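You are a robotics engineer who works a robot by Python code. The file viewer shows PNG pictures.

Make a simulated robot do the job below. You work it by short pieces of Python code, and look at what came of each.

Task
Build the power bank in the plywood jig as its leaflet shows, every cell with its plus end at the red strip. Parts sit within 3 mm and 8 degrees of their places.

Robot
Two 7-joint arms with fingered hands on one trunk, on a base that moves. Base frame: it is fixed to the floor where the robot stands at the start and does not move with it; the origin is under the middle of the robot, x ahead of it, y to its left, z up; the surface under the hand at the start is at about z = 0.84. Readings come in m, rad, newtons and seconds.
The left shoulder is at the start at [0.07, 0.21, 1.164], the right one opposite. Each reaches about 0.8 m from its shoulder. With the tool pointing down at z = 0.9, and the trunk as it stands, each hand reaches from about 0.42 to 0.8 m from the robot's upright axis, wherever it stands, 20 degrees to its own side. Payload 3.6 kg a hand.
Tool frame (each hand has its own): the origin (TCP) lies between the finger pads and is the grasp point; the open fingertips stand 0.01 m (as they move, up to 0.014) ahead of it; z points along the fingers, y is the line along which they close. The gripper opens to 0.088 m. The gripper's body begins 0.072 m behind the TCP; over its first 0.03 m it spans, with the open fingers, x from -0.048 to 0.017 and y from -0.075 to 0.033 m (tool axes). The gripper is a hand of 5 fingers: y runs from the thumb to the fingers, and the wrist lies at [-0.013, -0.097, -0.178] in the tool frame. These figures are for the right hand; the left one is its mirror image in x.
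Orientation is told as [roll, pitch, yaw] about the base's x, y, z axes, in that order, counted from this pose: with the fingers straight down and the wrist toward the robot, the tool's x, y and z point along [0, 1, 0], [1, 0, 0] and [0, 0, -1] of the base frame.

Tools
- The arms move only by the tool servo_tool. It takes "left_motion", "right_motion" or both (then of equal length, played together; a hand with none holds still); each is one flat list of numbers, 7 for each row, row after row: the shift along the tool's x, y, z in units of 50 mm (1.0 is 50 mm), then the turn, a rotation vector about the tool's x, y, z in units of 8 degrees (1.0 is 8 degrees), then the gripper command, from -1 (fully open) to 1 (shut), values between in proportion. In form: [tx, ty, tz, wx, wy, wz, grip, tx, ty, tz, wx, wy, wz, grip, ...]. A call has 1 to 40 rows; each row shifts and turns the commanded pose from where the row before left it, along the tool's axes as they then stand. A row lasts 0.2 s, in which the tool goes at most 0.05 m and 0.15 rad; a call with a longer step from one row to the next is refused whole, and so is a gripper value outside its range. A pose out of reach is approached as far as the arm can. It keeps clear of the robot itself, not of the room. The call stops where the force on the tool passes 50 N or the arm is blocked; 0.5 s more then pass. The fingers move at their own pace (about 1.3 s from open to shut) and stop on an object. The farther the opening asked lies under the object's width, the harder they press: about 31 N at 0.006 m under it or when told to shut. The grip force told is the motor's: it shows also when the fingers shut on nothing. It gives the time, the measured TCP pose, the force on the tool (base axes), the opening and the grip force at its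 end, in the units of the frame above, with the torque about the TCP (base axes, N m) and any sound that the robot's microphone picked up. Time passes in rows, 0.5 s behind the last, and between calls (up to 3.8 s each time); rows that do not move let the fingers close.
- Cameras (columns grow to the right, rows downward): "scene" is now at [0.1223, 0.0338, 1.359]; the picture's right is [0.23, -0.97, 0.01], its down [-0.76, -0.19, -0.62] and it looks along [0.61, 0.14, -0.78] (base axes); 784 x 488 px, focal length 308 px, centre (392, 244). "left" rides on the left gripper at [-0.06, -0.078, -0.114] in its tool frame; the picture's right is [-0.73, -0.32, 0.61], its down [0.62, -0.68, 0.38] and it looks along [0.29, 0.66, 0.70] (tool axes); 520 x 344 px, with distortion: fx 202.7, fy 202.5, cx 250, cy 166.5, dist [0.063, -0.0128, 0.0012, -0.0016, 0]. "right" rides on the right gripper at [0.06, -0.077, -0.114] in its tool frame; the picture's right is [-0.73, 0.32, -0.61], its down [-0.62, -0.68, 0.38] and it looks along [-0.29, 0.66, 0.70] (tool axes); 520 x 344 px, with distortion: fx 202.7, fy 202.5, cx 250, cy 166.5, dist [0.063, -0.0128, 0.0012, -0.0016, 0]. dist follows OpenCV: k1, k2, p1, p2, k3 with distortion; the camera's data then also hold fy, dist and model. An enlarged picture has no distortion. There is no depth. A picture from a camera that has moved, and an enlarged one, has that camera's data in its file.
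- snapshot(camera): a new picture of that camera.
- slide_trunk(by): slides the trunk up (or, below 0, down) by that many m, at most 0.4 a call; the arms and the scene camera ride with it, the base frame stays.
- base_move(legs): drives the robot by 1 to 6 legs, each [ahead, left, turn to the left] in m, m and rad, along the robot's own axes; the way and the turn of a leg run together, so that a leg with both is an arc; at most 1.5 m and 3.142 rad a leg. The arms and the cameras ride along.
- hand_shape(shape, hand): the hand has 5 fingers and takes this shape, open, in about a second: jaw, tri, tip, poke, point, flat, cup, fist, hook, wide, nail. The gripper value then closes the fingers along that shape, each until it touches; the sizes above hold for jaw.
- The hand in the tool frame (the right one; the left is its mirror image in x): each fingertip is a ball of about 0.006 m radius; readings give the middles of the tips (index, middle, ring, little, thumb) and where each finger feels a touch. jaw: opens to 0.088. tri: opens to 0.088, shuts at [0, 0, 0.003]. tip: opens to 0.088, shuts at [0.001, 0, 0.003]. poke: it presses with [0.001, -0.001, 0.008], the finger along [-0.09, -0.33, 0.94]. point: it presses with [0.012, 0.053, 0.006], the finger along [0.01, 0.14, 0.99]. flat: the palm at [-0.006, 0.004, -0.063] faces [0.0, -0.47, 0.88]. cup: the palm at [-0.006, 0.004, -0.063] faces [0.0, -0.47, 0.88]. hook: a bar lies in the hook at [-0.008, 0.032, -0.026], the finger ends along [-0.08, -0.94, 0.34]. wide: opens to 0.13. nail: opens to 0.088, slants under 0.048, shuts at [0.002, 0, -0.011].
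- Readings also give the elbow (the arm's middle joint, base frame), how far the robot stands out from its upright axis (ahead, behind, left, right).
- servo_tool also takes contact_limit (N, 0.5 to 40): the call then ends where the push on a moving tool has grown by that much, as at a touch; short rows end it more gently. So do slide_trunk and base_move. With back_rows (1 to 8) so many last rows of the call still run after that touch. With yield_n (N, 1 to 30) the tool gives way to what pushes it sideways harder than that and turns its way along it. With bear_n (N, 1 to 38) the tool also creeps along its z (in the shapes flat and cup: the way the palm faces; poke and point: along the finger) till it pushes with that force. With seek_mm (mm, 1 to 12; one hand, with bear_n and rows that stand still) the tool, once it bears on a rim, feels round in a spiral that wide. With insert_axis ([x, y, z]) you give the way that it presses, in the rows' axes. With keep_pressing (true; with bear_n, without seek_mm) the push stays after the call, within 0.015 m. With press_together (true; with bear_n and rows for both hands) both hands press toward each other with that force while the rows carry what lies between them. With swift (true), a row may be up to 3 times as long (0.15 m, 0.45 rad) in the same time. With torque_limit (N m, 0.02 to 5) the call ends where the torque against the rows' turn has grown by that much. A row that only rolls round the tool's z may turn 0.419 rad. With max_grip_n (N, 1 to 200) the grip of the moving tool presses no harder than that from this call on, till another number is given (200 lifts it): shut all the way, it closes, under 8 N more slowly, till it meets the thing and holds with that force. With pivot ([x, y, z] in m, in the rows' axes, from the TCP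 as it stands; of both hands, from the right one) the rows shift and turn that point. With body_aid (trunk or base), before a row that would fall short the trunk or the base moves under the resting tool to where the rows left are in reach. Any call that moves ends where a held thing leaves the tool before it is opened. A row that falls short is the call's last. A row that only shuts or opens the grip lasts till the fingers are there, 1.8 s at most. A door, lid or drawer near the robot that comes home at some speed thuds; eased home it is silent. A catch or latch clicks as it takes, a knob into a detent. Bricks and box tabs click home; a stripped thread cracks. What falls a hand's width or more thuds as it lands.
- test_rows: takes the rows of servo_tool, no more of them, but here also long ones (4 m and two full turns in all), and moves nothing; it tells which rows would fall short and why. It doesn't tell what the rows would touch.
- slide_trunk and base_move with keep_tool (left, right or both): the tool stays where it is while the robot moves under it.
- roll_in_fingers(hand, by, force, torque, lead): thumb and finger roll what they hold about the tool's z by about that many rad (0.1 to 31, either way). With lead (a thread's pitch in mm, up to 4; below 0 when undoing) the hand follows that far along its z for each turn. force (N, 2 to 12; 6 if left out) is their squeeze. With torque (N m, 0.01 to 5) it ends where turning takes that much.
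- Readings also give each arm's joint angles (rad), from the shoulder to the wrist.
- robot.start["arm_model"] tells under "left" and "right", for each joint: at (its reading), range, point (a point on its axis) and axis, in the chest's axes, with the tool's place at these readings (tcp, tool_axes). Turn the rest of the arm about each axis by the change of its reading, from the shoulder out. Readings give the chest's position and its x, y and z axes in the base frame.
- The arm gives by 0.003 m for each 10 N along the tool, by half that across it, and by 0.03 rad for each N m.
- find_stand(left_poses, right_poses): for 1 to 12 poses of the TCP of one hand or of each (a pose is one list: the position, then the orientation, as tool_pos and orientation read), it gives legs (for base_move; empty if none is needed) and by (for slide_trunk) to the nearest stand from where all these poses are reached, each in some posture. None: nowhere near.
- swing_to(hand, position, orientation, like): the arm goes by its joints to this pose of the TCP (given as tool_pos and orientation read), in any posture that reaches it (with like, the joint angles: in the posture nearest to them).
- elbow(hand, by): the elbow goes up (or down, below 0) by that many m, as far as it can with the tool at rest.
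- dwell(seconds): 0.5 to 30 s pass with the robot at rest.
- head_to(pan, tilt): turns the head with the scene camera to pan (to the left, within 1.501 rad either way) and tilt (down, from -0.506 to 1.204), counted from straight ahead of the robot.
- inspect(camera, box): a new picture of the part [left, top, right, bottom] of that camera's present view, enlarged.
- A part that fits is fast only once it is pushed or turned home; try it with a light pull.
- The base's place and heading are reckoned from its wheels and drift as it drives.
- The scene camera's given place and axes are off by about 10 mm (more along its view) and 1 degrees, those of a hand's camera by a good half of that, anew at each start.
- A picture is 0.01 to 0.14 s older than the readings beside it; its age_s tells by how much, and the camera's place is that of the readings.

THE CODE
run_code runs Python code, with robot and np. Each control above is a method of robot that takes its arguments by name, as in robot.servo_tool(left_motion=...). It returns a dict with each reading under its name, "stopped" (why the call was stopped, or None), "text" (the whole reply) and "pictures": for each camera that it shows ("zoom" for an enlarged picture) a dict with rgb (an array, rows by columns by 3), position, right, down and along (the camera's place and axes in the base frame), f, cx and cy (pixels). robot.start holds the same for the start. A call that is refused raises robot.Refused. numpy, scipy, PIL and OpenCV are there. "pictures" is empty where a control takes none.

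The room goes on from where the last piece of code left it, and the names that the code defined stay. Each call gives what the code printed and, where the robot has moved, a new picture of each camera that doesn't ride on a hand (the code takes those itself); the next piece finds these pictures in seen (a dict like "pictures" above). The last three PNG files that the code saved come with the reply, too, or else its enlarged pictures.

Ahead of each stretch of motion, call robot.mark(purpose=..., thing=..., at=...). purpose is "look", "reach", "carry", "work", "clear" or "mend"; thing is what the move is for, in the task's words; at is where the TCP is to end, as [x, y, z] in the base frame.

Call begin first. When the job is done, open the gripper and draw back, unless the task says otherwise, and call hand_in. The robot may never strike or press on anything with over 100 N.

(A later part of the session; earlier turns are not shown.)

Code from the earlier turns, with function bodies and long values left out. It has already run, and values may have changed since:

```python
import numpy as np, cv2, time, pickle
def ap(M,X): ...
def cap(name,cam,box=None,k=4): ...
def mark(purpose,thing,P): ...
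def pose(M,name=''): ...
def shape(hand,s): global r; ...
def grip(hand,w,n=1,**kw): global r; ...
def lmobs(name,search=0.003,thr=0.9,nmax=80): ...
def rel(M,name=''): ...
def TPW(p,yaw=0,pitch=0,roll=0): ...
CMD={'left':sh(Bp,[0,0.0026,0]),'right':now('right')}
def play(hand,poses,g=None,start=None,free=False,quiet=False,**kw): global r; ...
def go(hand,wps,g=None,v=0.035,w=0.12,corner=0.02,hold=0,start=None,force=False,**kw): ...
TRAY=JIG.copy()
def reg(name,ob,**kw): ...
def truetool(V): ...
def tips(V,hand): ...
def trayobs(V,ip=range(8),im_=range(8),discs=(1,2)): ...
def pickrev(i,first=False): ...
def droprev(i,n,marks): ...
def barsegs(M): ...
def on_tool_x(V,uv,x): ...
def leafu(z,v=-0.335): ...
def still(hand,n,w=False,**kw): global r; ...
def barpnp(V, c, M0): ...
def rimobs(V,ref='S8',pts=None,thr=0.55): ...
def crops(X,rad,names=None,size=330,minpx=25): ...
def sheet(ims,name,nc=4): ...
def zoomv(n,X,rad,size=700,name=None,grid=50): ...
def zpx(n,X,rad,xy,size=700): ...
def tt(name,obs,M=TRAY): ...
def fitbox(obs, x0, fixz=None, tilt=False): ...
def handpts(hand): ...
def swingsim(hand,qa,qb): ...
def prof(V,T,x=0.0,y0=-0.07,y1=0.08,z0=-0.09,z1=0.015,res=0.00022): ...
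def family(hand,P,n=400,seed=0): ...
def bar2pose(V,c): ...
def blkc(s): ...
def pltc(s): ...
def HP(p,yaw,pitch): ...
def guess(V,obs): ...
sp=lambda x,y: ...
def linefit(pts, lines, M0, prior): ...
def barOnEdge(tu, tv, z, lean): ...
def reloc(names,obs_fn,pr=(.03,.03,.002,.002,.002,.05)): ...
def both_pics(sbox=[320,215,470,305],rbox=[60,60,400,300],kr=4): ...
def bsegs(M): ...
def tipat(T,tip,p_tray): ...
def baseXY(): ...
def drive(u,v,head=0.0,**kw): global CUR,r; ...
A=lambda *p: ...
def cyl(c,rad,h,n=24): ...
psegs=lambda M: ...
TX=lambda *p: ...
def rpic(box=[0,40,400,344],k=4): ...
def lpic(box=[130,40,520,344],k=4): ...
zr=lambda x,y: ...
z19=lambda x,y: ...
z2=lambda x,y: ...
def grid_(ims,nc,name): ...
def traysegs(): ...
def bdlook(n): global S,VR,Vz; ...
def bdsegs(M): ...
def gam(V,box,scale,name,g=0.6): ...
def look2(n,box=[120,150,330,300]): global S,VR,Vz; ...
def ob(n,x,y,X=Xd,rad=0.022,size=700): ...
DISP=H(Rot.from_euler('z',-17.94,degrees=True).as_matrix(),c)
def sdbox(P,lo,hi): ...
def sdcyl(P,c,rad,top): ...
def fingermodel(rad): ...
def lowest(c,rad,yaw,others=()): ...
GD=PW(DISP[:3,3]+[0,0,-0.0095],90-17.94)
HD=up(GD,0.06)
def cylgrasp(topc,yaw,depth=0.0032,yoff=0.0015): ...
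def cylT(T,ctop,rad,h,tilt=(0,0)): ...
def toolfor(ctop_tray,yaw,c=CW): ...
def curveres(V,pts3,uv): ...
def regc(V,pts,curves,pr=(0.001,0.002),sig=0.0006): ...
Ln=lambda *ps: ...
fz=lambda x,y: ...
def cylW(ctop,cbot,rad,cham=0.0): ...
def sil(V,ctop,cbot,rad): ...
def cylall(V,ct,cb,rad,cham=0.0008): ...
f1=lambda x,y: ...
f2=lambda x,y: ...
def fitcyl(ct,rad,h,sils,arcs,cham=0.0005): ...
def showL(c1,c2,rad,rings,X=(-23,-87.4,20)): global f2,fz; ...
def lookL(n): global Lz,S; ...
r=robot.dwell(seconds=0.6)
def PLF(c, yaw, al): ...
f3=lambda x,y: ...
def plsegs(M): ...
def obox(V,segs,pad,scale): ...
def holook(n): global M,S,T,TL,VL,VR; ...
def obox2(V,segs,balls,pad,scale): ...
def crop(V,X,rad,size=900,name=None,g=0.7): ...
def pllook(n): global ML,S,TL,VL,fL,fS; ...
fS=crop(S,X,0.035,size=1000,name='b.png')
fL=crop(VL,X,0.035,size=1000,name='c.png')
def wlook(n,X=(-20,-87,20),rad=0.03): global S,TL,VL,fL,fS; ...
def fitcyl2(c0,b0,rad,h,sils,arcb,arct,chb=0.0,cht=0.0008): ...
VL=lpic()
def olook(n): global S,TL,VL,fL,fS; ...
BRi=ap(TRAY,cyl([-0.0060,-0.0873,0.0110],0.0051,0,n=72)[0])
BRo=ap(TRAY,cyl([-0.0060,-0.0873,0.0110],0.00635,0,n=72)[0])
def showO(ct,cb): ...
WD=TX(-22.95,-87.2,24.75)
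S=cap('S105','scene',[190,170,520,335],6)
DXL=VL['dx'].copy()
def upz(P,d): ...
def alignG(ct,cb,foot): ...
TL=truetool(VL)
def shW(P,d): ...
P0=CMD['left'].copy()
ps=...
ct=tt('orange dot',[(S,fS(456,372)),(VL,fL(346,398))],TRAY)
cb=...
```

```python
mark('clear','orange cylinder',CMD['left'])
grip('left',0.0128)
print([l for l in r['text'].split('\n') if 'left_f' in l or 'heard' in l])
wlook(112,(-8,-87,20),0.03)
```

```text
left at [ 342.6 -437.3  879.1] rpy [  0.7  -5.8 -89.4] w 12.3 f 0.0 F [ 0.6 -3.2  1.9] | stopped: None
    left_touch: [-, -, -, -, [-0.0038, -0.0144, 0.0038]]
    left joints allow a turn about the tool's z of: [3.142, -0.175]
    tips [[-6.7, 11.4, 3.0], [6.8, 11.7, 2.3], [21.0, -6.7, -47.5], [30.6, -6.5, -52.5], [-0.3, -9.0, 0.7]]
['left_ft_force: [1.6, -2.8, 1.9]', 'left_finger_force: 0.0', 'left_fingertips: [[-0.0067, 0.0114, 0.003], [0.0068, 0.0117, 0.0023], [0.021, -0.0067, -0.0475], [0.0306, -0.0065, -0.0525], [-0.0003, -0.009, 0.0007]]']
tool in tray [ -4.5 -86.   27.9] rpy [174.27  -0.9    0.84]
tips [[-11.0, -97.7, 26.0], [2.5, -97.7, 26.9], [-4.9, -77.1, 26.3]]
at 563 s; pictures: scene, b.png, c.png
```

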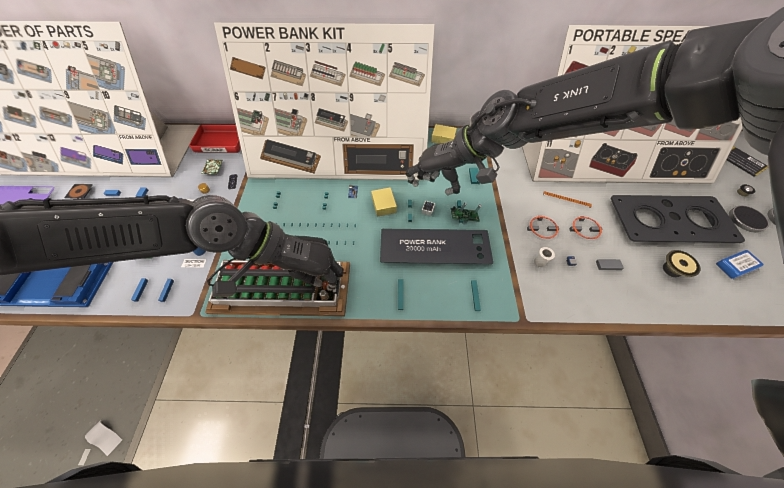

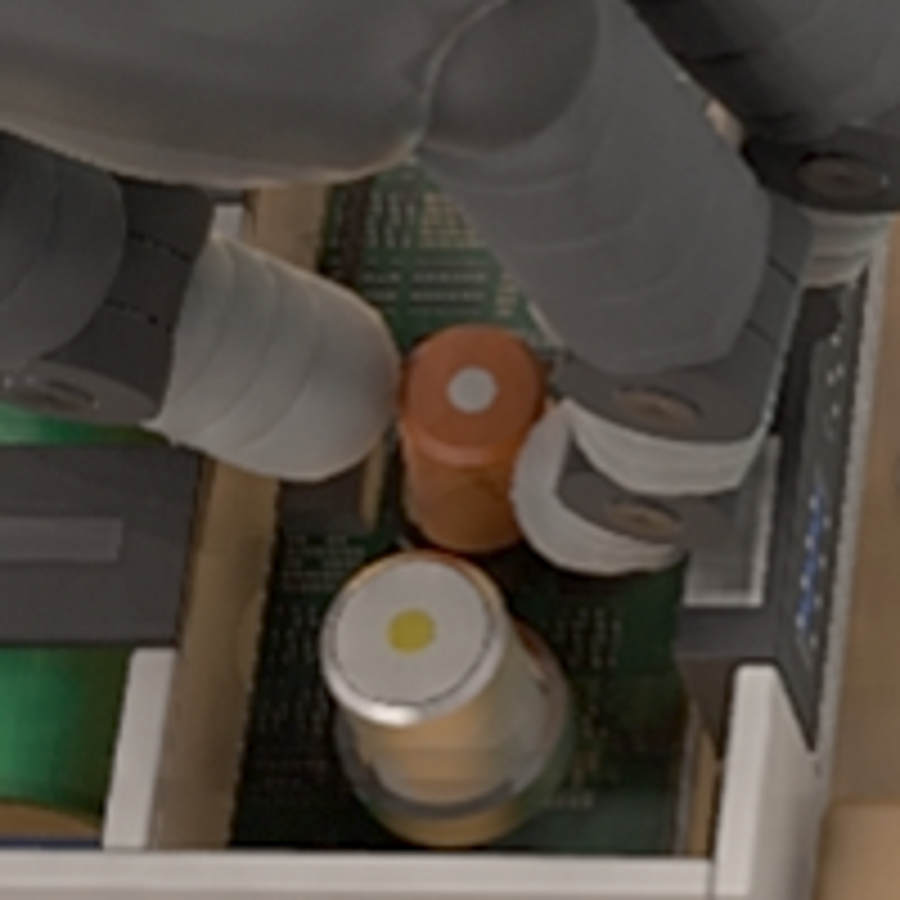

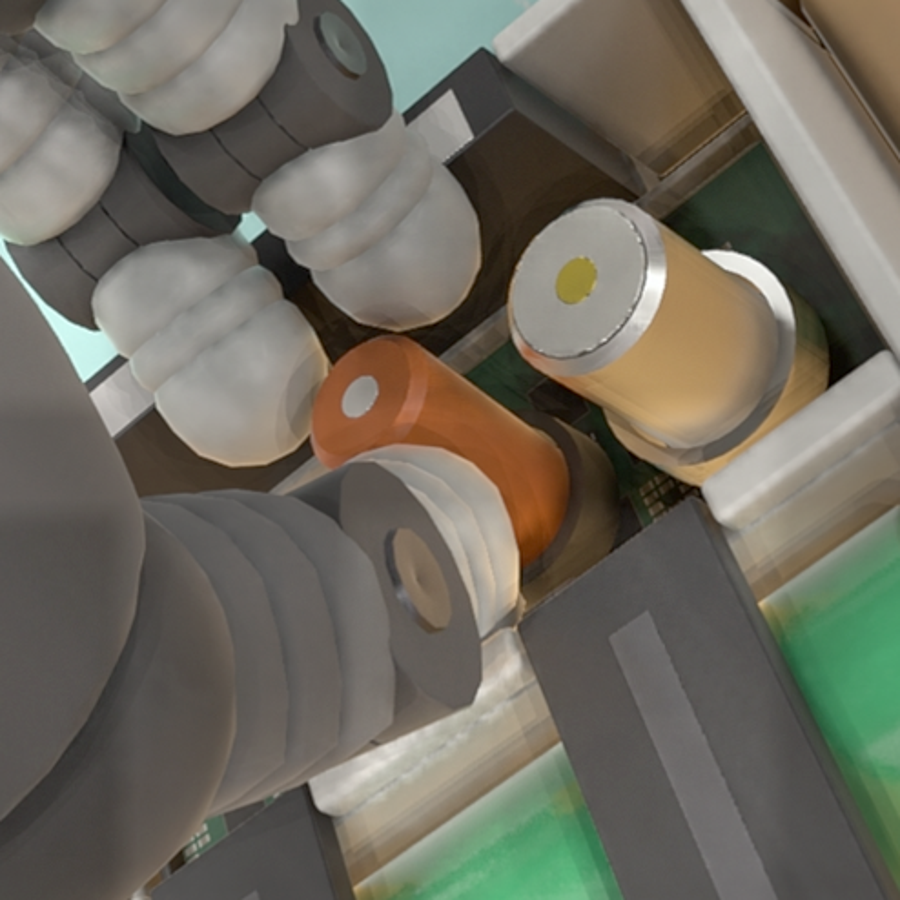

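```python
regc(S,[(WD,fS(411,632))],[]); regc(VL,[(WD,fL(577,280))],[])
ct=tt('orange dot',[(S,fS(472,389)),(VL,fL(360,397))],TRAY)
P0=CMD['left'].copy()
ds=[(0,-0.3,0.6),(0,-0.6,1.5),(0,-0.9,2.7),(0,-1.0,4.2),(0,-1,6),(0,-1,8.5),(0,-1,12),(0,-1,16),(0,-1,20),(0,-1,23),(0,-1,24.5)]
ps=[shW(P0,d) for d in ds]
mark('clear','orange cylinder',ps[-1])
play('left',ps)
print([l for l in r['text'].split('\n') if 'left_f' in l or 'heard' in l])
wlook(113,(-8,-87,20),0.03)
```

```text
regc [ 0.3  0.2  0.  -0.4  0.7 -0.2] res [0.1 0.1]
regc [-1.   1.2  0.  -0.4 -0.4  0.1] res [-0.1  0.1]
orange dot [ -6.4 -89.3  26.5] res [0.1 0.2]
left at [ 342.7 -436.6  903.4] rpy [  0.7  -5.8 -89.4] w 13.5 f 0.0 F [-0.4 -0.2  0.2] err [-1.5  1.1  0.9] mm [ 0.36  0.43 -0.05] deg | stopped: None
    left joints allow a turn about the tool's z of: [2.967, -0.175]
['left_ft_force: [-0.3, -0.3, 0.2]', 'left_finger_force: 0.0', 'left_fingertips: [[-0.0067, 0.0114, 0.003], [0.0068, 0.0117, 0.0023], [0.0213, -0.0059, -0.0464], [0.0297, -0.0067, -0.0522], [-0.0006, -0.0129, 0.0013]]']
tool in tray [ -4.4 -86.2  51.6] rpy [174.32  -0.86   0.83]
tips [[-10.9, -97.9, 49.6], [2.6, -97.9, 50.5], [-5.2, -73.5, 49.0]]
at 566 s; pictures: scene, b.png, c.png
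```

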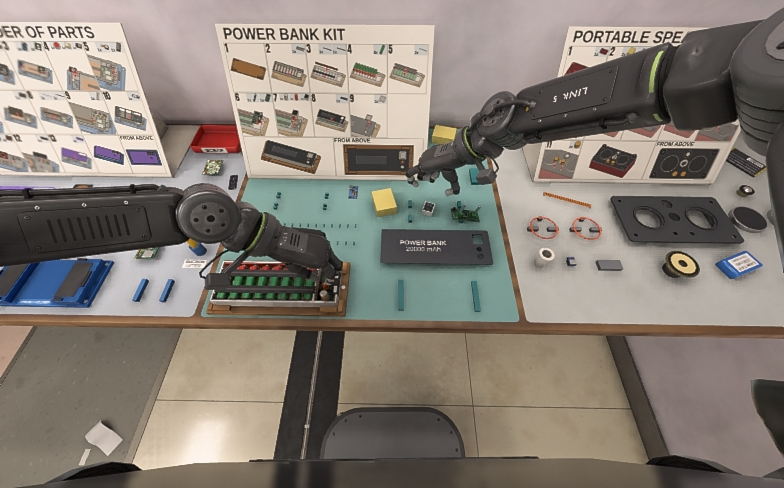

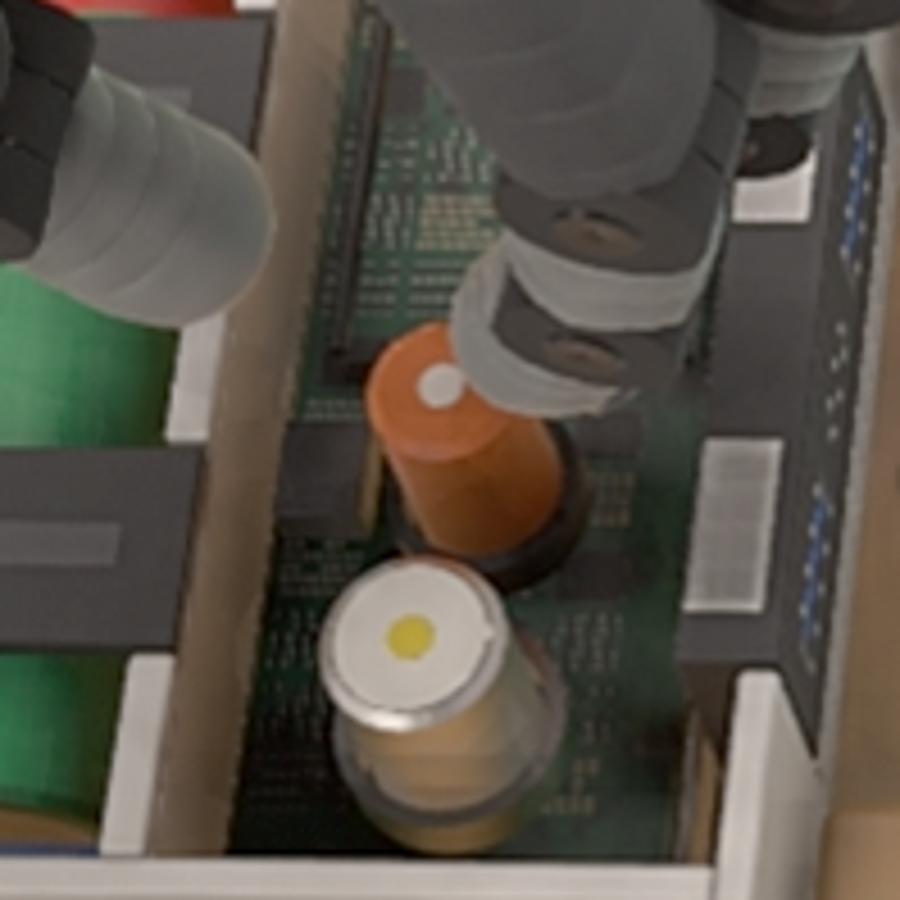

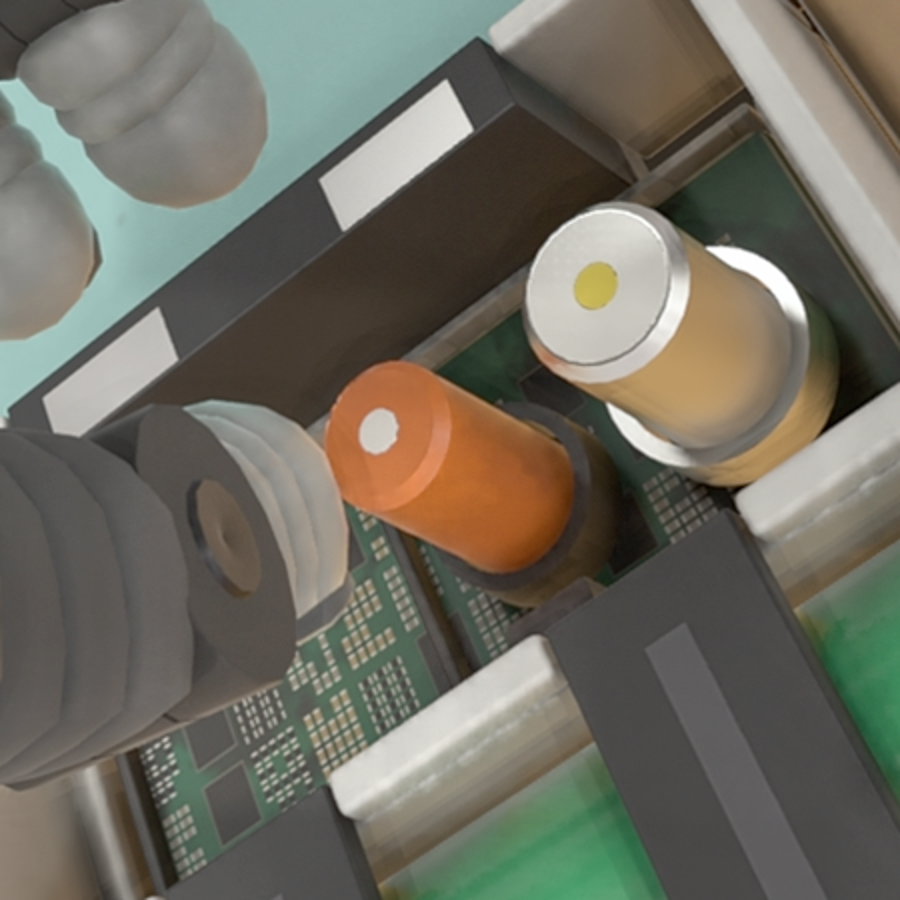

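```python
regc(S,[(WD,fS(411,637))],[]); regc(VL,[(WD,fL(595,285))],[])
ct=tt('orange dot',[(S,fS(440,386)),(VL,fL(379,431))],TRAY)
mark('reach','orange cylinder',TPW([-6,-87.3,33],-89))
shape('left','poke')
print([l for l in r['text'].split('\n') if 'left_f' in l or 'heard' in l])
wlook(114,(-8,-87,30),0.035)
```

```text
regc [ 0.3  0.2  0.  -0.4  0.7 -0.2] res [0.1 0.1]
regc [-1.5  1.3  0.  -0.5 -0.5  0.2] res [-0.1  0.1]
orange dot [ -5.8 -87.   26.1] res [0.1 0.2]
poke 0.0001 [[-0.0019, 0.0061, 0.0042], [0.0067, -0.0029, -0.0349], [0.0211, -0.0061, -0.0408], [0.0317, -0.0066, -0.0471], [-0.0091, 0.0011, -0.0319]]
['left_ft_force: [-0.3, 0.0, 0.4]', 'left_finger_force: 0.1', 'left_fingertips: [[-0.0019, 0.0061, 0.0042], [0.0067, -0.0029, -0.0349], [0.0211, -0.0061, -0.0408], [0.0317, -0.0066, -0.0471], [-0.0091, 0.0011, -0.0319]]']
tool in tray [ -4.4 -86.2  51.7] rpy [174.31  -0.85   0.85]
tips [[-6.2, -92.7, 48.1], [1.7, -79.7, 86.2], [-14.0, -84.2, 83.4]]
at 567 s; pictures: scene, b.png, c.png
```

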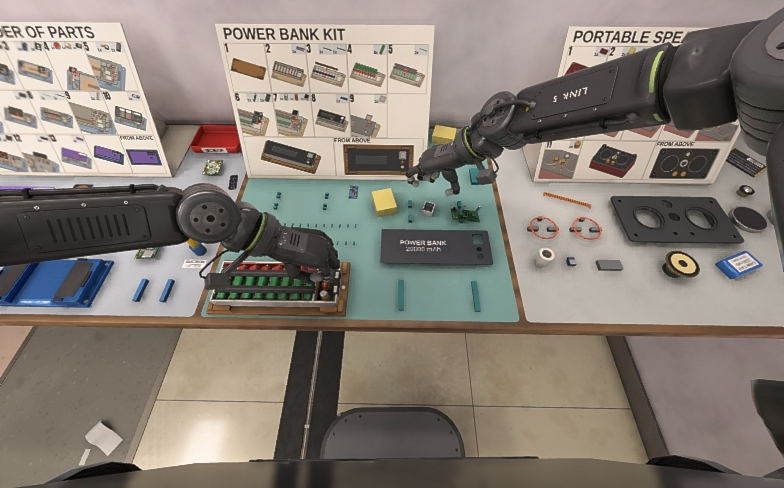

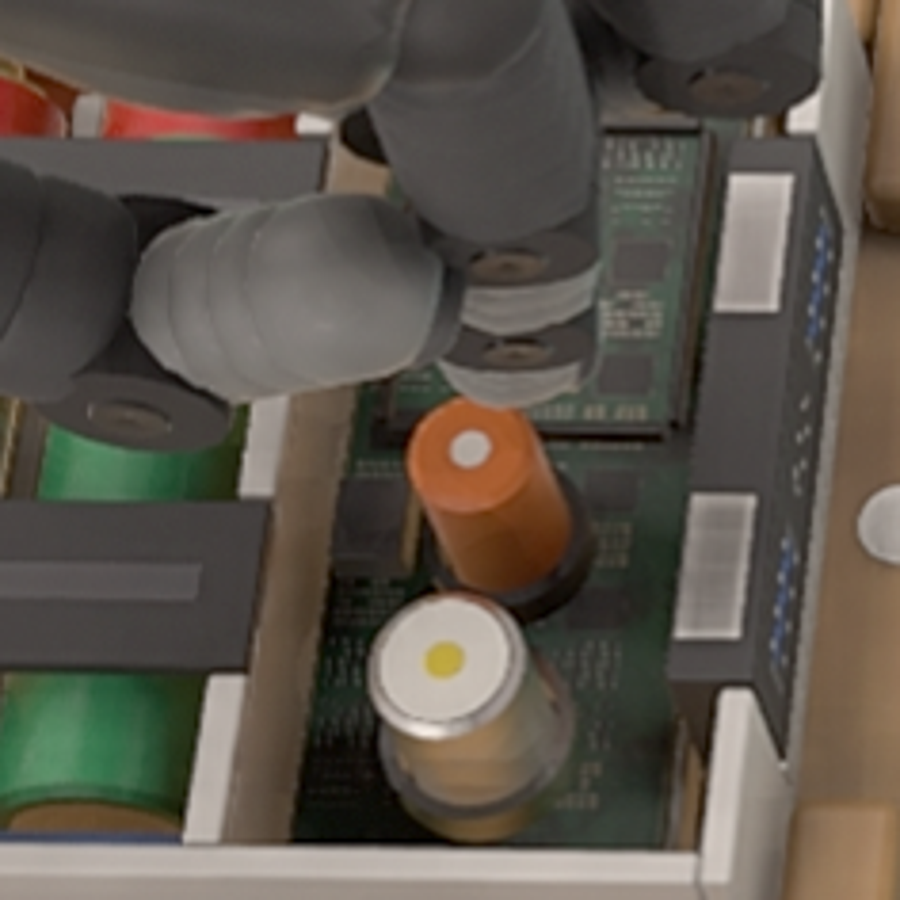

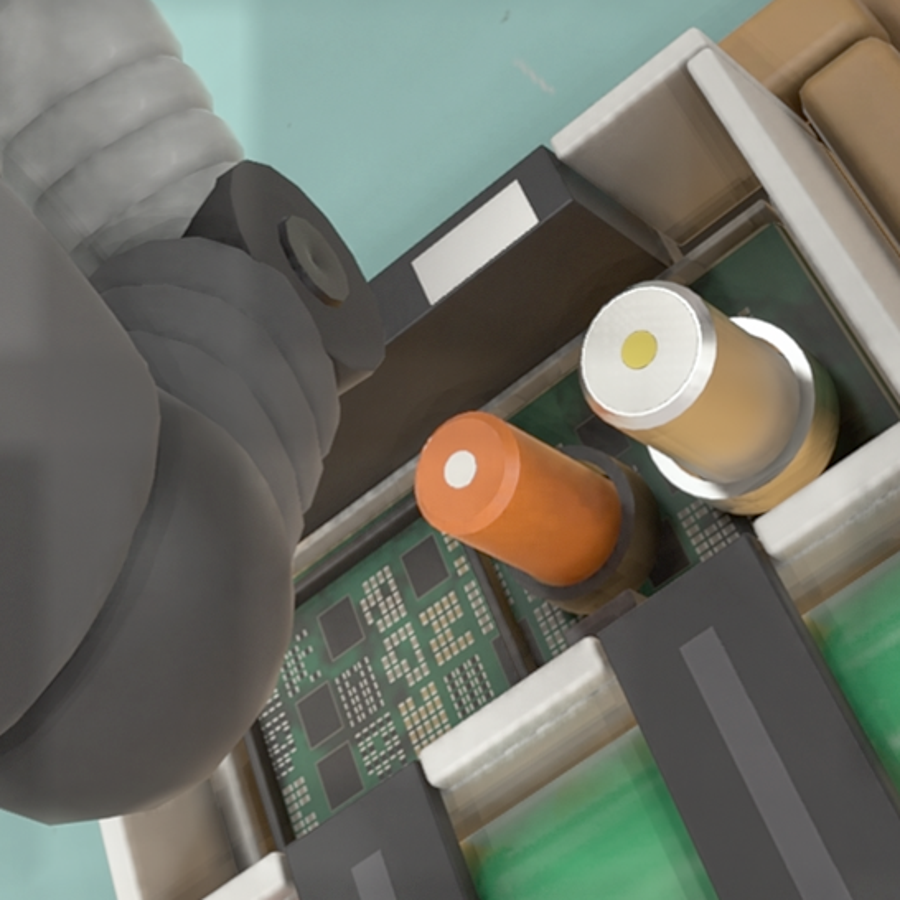

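```python
TLc=TL.copy(); TLc[:3,3]+=np.array([-0.0002,-0.0023,-0.001])
CMD['left']=TLc.copy()
tip=np.array([-0.002,0.0035,0.0035])
Pq=tipat(TPW([0,0,0],-89),tip,[-5.9,-87.1,37.5]); Pq=tipat(TLc,tip,[-5.9,-87.1,37.5])
go('left',[Pq],v=0.006,w=0.03)
print([l for l in r['text'].split('\n') if 'left_f' in l or 'heard' in l])
wlook(115,(-8,-87,30),0.03)
```

```text
left at [ 343.6 -432.   893.2] rpy [  0.7  -5.8 -89.4] w 0.1 f 0.0 F [-0.  -0.1  0.5] err [-0.7  3.5  1.9] mm [-0.1   0.12 -0.04] deg | stopped: None
    left joints allow a turn about the tool's z of: [3.142, -0.175]
['left_ft_force: [0.0, -0.1, 0.5]', 'left_finger_force: 0.0', 'left_fingertips: [[-0.0017, 0.0011, 0.0032], [0.007, -0.0025, -0.04], [0.0214, -0.0061, -0.0462], [0.0309, -0.0068, -0.0516], [-0.0046, -0.0032, -0.0344]]']
tool in tray [ -3.7 -79.6  42.9] rpy [174.29  -0.83   0.96]
tips [[-5.3, -81.1, 39.8], [2.7, -73.1, 82.5], [-8.9, -73.1, 76.7]]
at 568 s; pictures: scene, b.png, c.png
```

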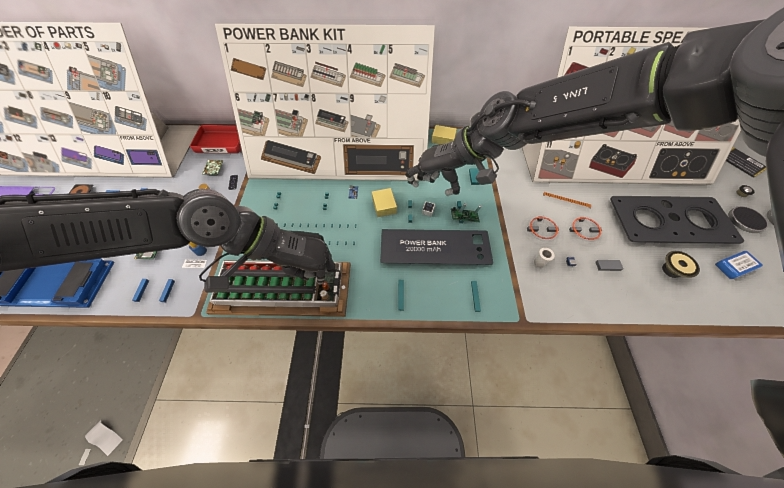

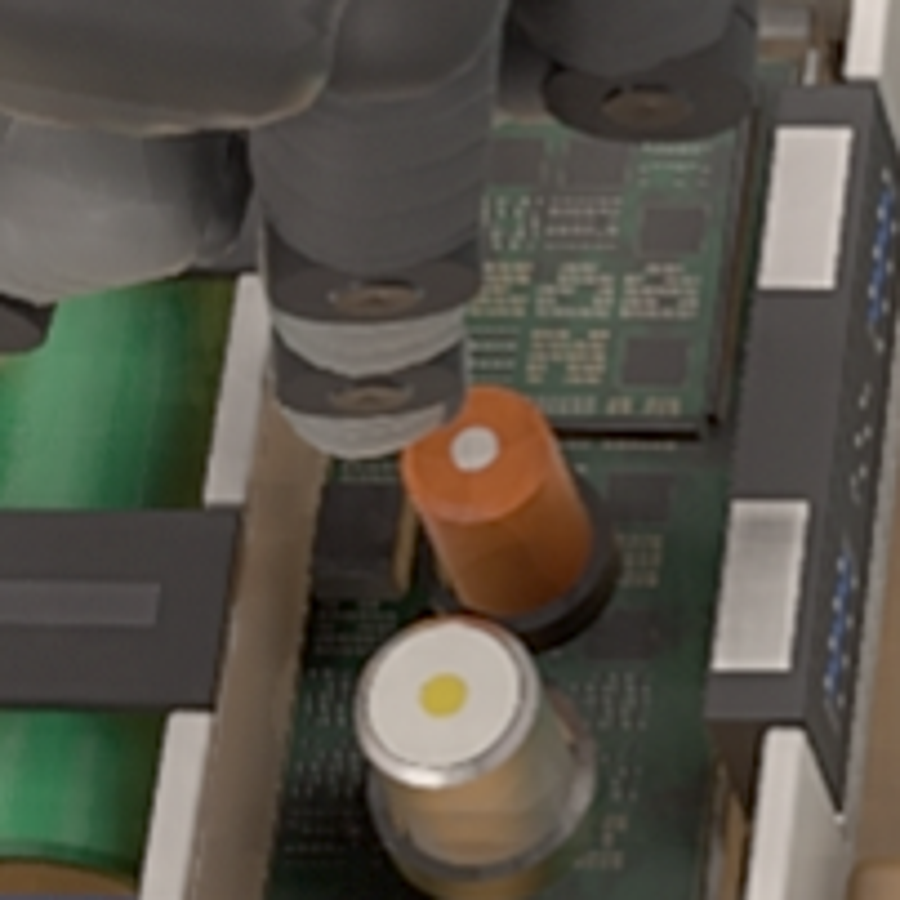

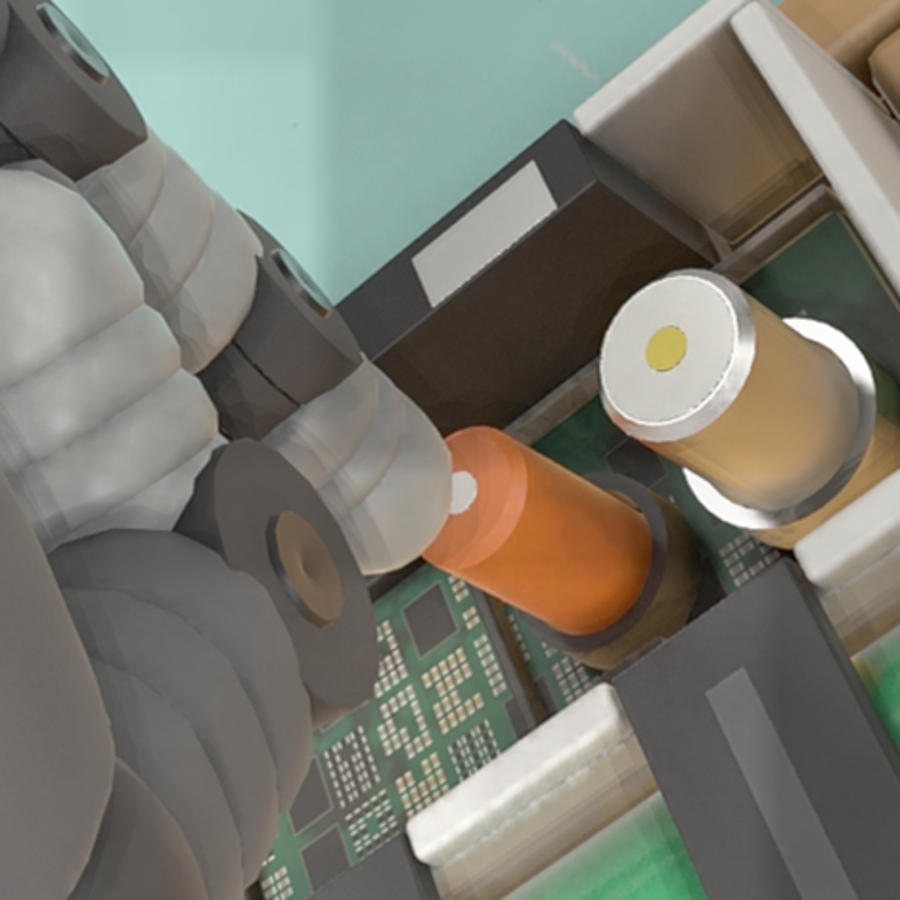

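```python
regc(S,[(WD,fS(444,695))],[]); regc(VL,[(WD,fL(666,348))],[])
ct=tt('orange dot',[(S,fS(475,448)),(VL,fL(457,493))],TRAY)
bt=tt('ball',[(S,fS(358,375)),(VL,fL(372,494))],TRAY)
print(np.round(ap(np.linalg.inv(TRAY),tips(VL,'left'))*1000,1)[0])
```

```text
regc [ 0.3  0.2  0.  -0.4  0.7 -0.2] res [0.1 0.1]
regc [-1.1  0.4  0.1 -0.2 -0.5  0.1] res [-0.1  0. ]
orange dot [ -5.6 -87.2  26. ] res [0.4 1. ]
ball [ -6.  -81.8  38.2] res [0.5 1.3]
[ -5.4 -81.2  39.8]
at 568 s; pictures: none, as the robot has not moved
```

```python
P0=CMD['left'].copy()
ds=[(0,-1.3,-0.4),(0,-3.2,-1.2),(0,-4.5,-2.4),(0,-4.8,-3.6),(0,-4.8,-4.8),(0,-4.8,-5.8),(0,-4.8,-6.7),(0,-4.8,-7.5),(0,-4.8,-8.3),(0,-4.8,-9.1),(0,-4.8,-9.9),(0,-4.8,-10.6)]
ps=[shW(P0,d) for d in ds]
mark('work','orange cylinder',ps[-1])
play('left',ps,contact_limit=5)
print([l for l in r['text'].split('\n') if 'left_f' in l or 'heard' in l])
wlook(116,(-8,-87,26),0.03)
```

```text
left at [ 344.3 -436.4  886.2] rpy [  0.7  -5.8 -89.4] w 0.1 f 0.1 F [ 0.4 -0.8  0.5] err [-0.   3.8  5.5] mm [-0.1   0.12 -0.04] deg | stopped: stopped in row 12 (left hand): the force on the tool changed by as much as was asked; the commanded pose now lies on the row's line, as far along as the tool got
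    left joints allow a turn about the tool's z of: [3.142, -0.175]
    stopped in row 12 (left hand): the force on the tool changed by as much as was asked; the commanded pose now lies on the row's line, as far along as the tool got
['left_ft_force: [0.6, -0.6, 0.5]', 'left_finger_force: 0.1', 'left_fingertips: [[-0.0017, 0.0011, 0.0032], [0.007, -0.0025, -0.04], [0.0214, -0.0061, -0.0462], [0.0309, -0.0068, -0.0516], [-0.0046, -0.0032, -0.0344]]']
tool in tray [ -4.  -85.1  36. ] rpy [174.29  -0.72   0.75]
tips [[-5.6, -86.6, 32.9], [2.5, -78.6, 75.6], [-9.1, -78.6, 69.8]]
at 571 s; pictures: scene, b.png, c.png
```

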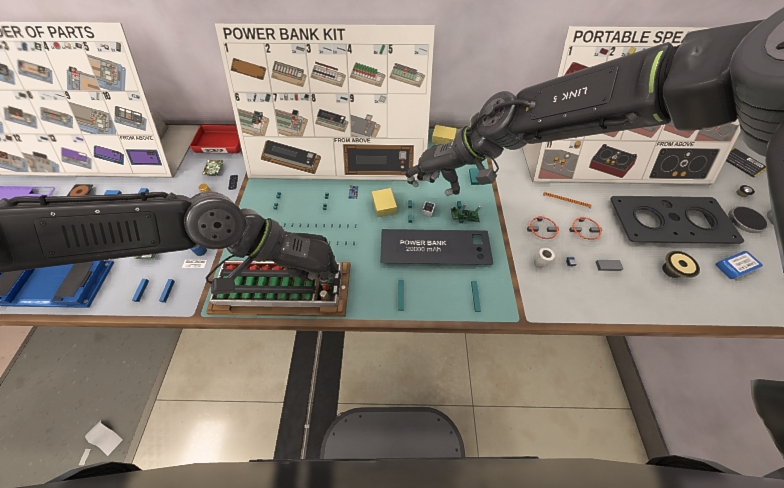

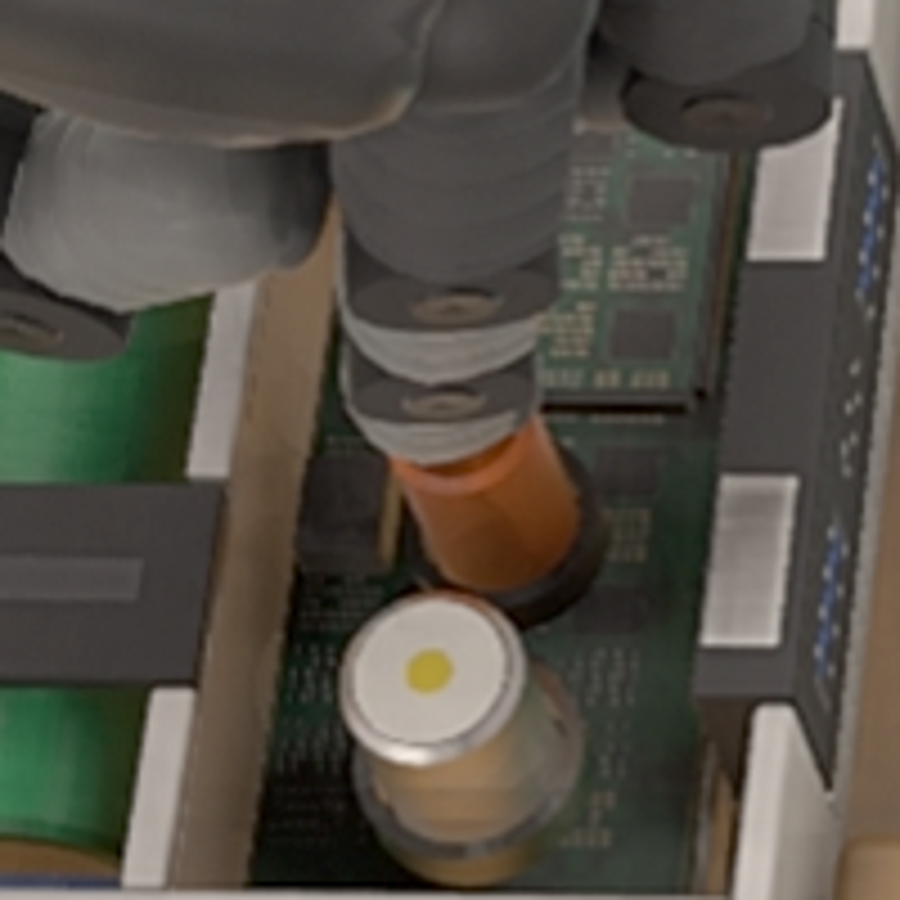

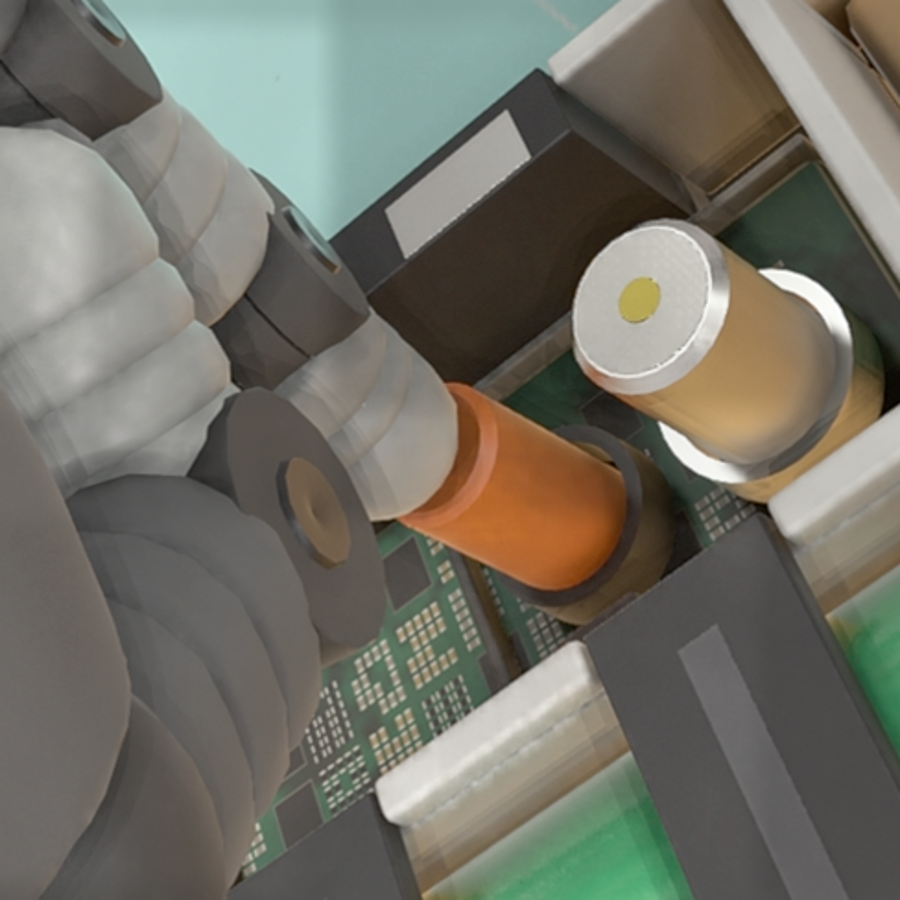

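```python
P0=CMD['left'].copy(); rel(P0,'cmd')
ps=[shW(P0,(0,0,-z)) for z in [0.6,1.2,1.8,2.4,3.0,3.6,4.2,4.8,5.4]]
play('left',ps,contact_limit=10)
print([l for l in r['text'].split('\n') if 'left_f' in l or 'heard' in l])
wlook(117,(-8,-87,26),0.03)
```

```text
cmd in tray [ -4.  -88.   35.6] rpy [174.31  -0.85   0.85]
left at [ 343.8 -436.8  886.1] rpy [  0.7  -5.8 -89.4] w 0.1 f 0.0 F [1.1 0.4 2.5] err [-0.5  3.5  5.3] mm [-0.1   0.12 -0.04] deg | stopped: stopped in row 8 (left hand): the force on the tool changed by as much as was asked; the commanded pose now lies on the row's line, as far along as the tool got
    left_touch: [[-0.0041, 0.0038, 0.0091], -, -, -, -]
    left joints allow a turn about the tool's z of: [3.142, -0.175]
    heard: snap
    stopped in row 8 (left hand): the force on the tool changed by as much as was asked; the commanded pose now lies on the row's line, as far along as the tool got
['left_ft_force: [0.9, 0.7, 2.5]', 'left_finger_force: 0.0', 'left_fingertips: [[-0.0019, 0.0001, 0.0032], [0.007, -0.0025, -0.04], [0.0214, -0.0061, -0.0462], [0.0309, -0.0068, -0.0516], [-0.0046, -0.0032, -0.0344]]', 'heard: snap']
tool in tray [ -4.4 -85.6  35.8] rpy [174.24  -0.72   0.75]
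tips [[-6.3, -86.0, 32.6], [2.0, -79.0, 75.5], [-9.5, -79.0, 69.7]]
at 574 s; pictures: scene, b.png, c.png
```

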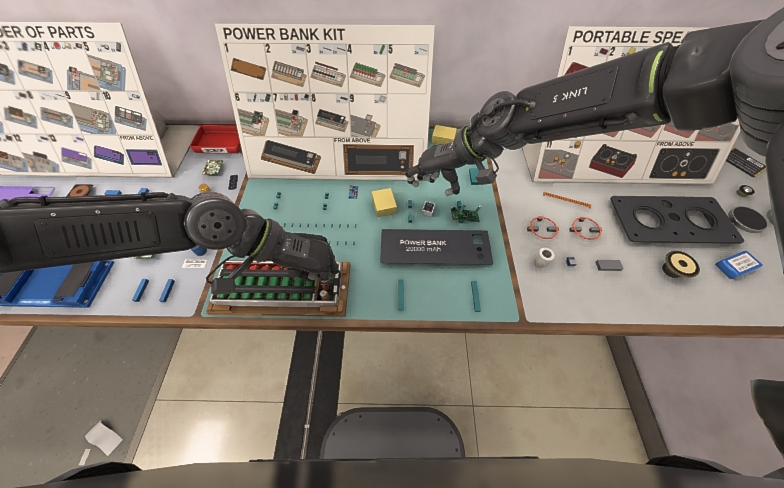

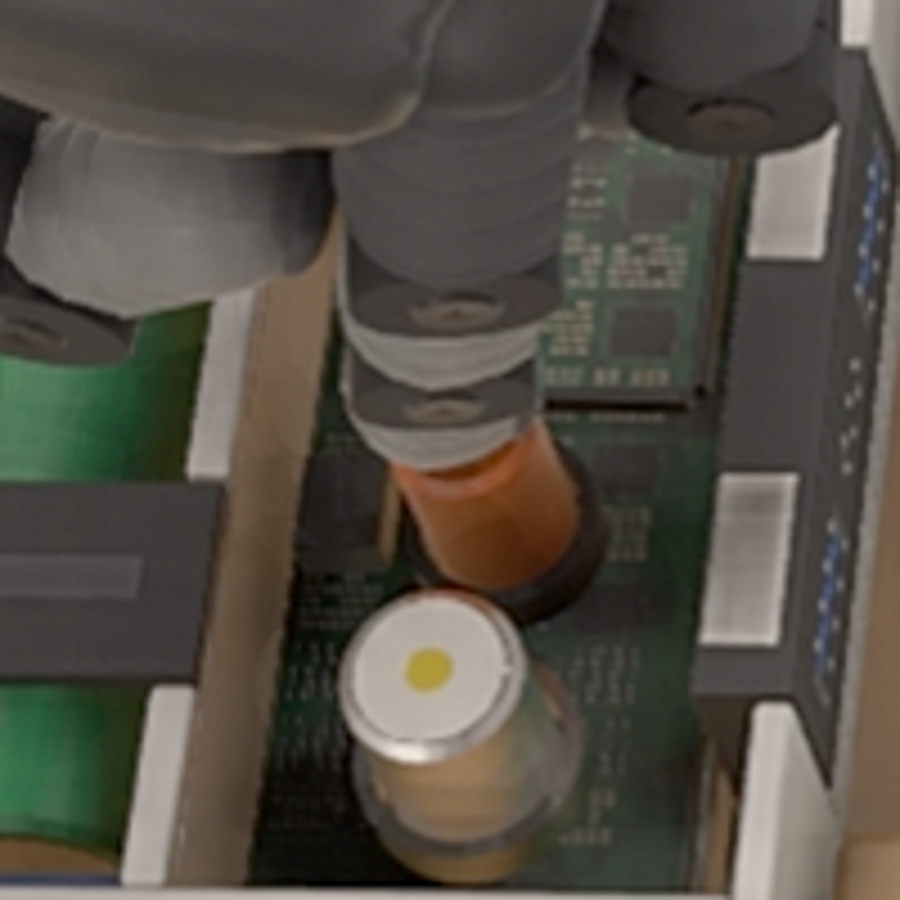

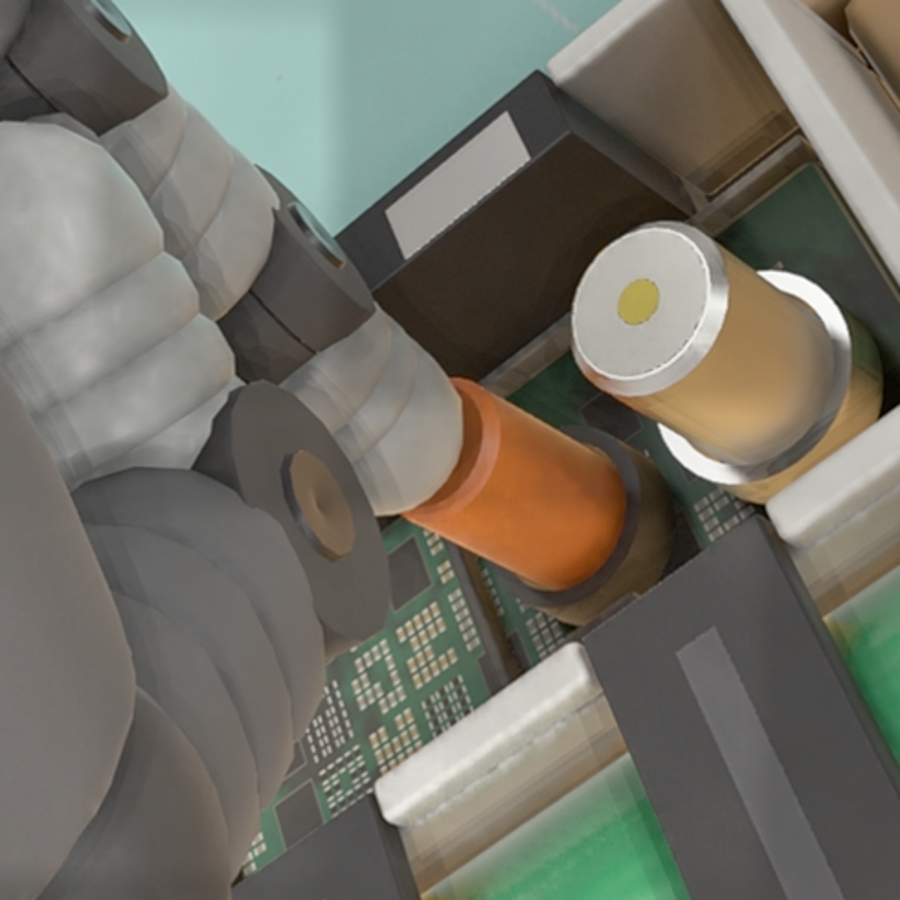

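```python
PLw=TPW([0,5,72],-89)
mark('clear','orange cylinder',PLw)
go('left',[upz(CMD['left'],0.022),PLw],v=0.025,w=0.05,corner=0.015)
VL=cap('Lz118','left',[150,80,400,280],6); VL['dx']=DXL.copy()
crop(VL,TX(5,-87,15),0.05,size=1000,name='c.png')
VR=rpic(); TR=truetool(VR); pose(TR,'right'); pose(HD,'HD'); pose(GD,'GD'); pose(DISP,'DISP')
Vz=cap('Rz118','right',[150,100,350,280],6); Vz['dx']=VR['dx'].copy()
crop(Vz,DISP[:3,3],0.05,size=1000,name='a.png')
S=cap('S118','scene',[190,170,520,335],6); reg('S118',lmobs('S118')+trayobs(S,(),(),(1,2)))
crop(S,DISP[:3,3],0.09,size=1000,name='b.png')
```

```text
left at [ 345.2 -342.9  920.4] rpy [  0.2  -0.3 -89.4] w 0.1 f 0.1 F [-0.6 -0.3  0.7] err [-3.4  4.4 -2.3] mm [-0.29 -0.21 -0.2 ] deg | stopped: None
    left joints allow a turn about the tool's z of: [2.793, -1.745]
reg R140 16 mrad med 0.83 max 4.54 dx [ 0.5  1.6  0.  -1.1  0.8 -0.4]
R140
right [ 539.1 -637.1  906.4] rpy [179.95  -0.14 161.85]
HD [ 538.1 -637.4  905.8] rpy [-180.      0.    162.06]
GD [ 538.1 -637.4  845.8] rpy [-180.      0.    162.06]
DISP [ 538.1 -637.4  855.3] rpy [  0.     0.   -17.94]
reg S118 27 mrad med 0.17 max 0.83 dx [ 0.1  0.   0.3 -0.5  0.7 -0.4]
at 576 s; pictures: scene, c.png, a.png, b.png
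```

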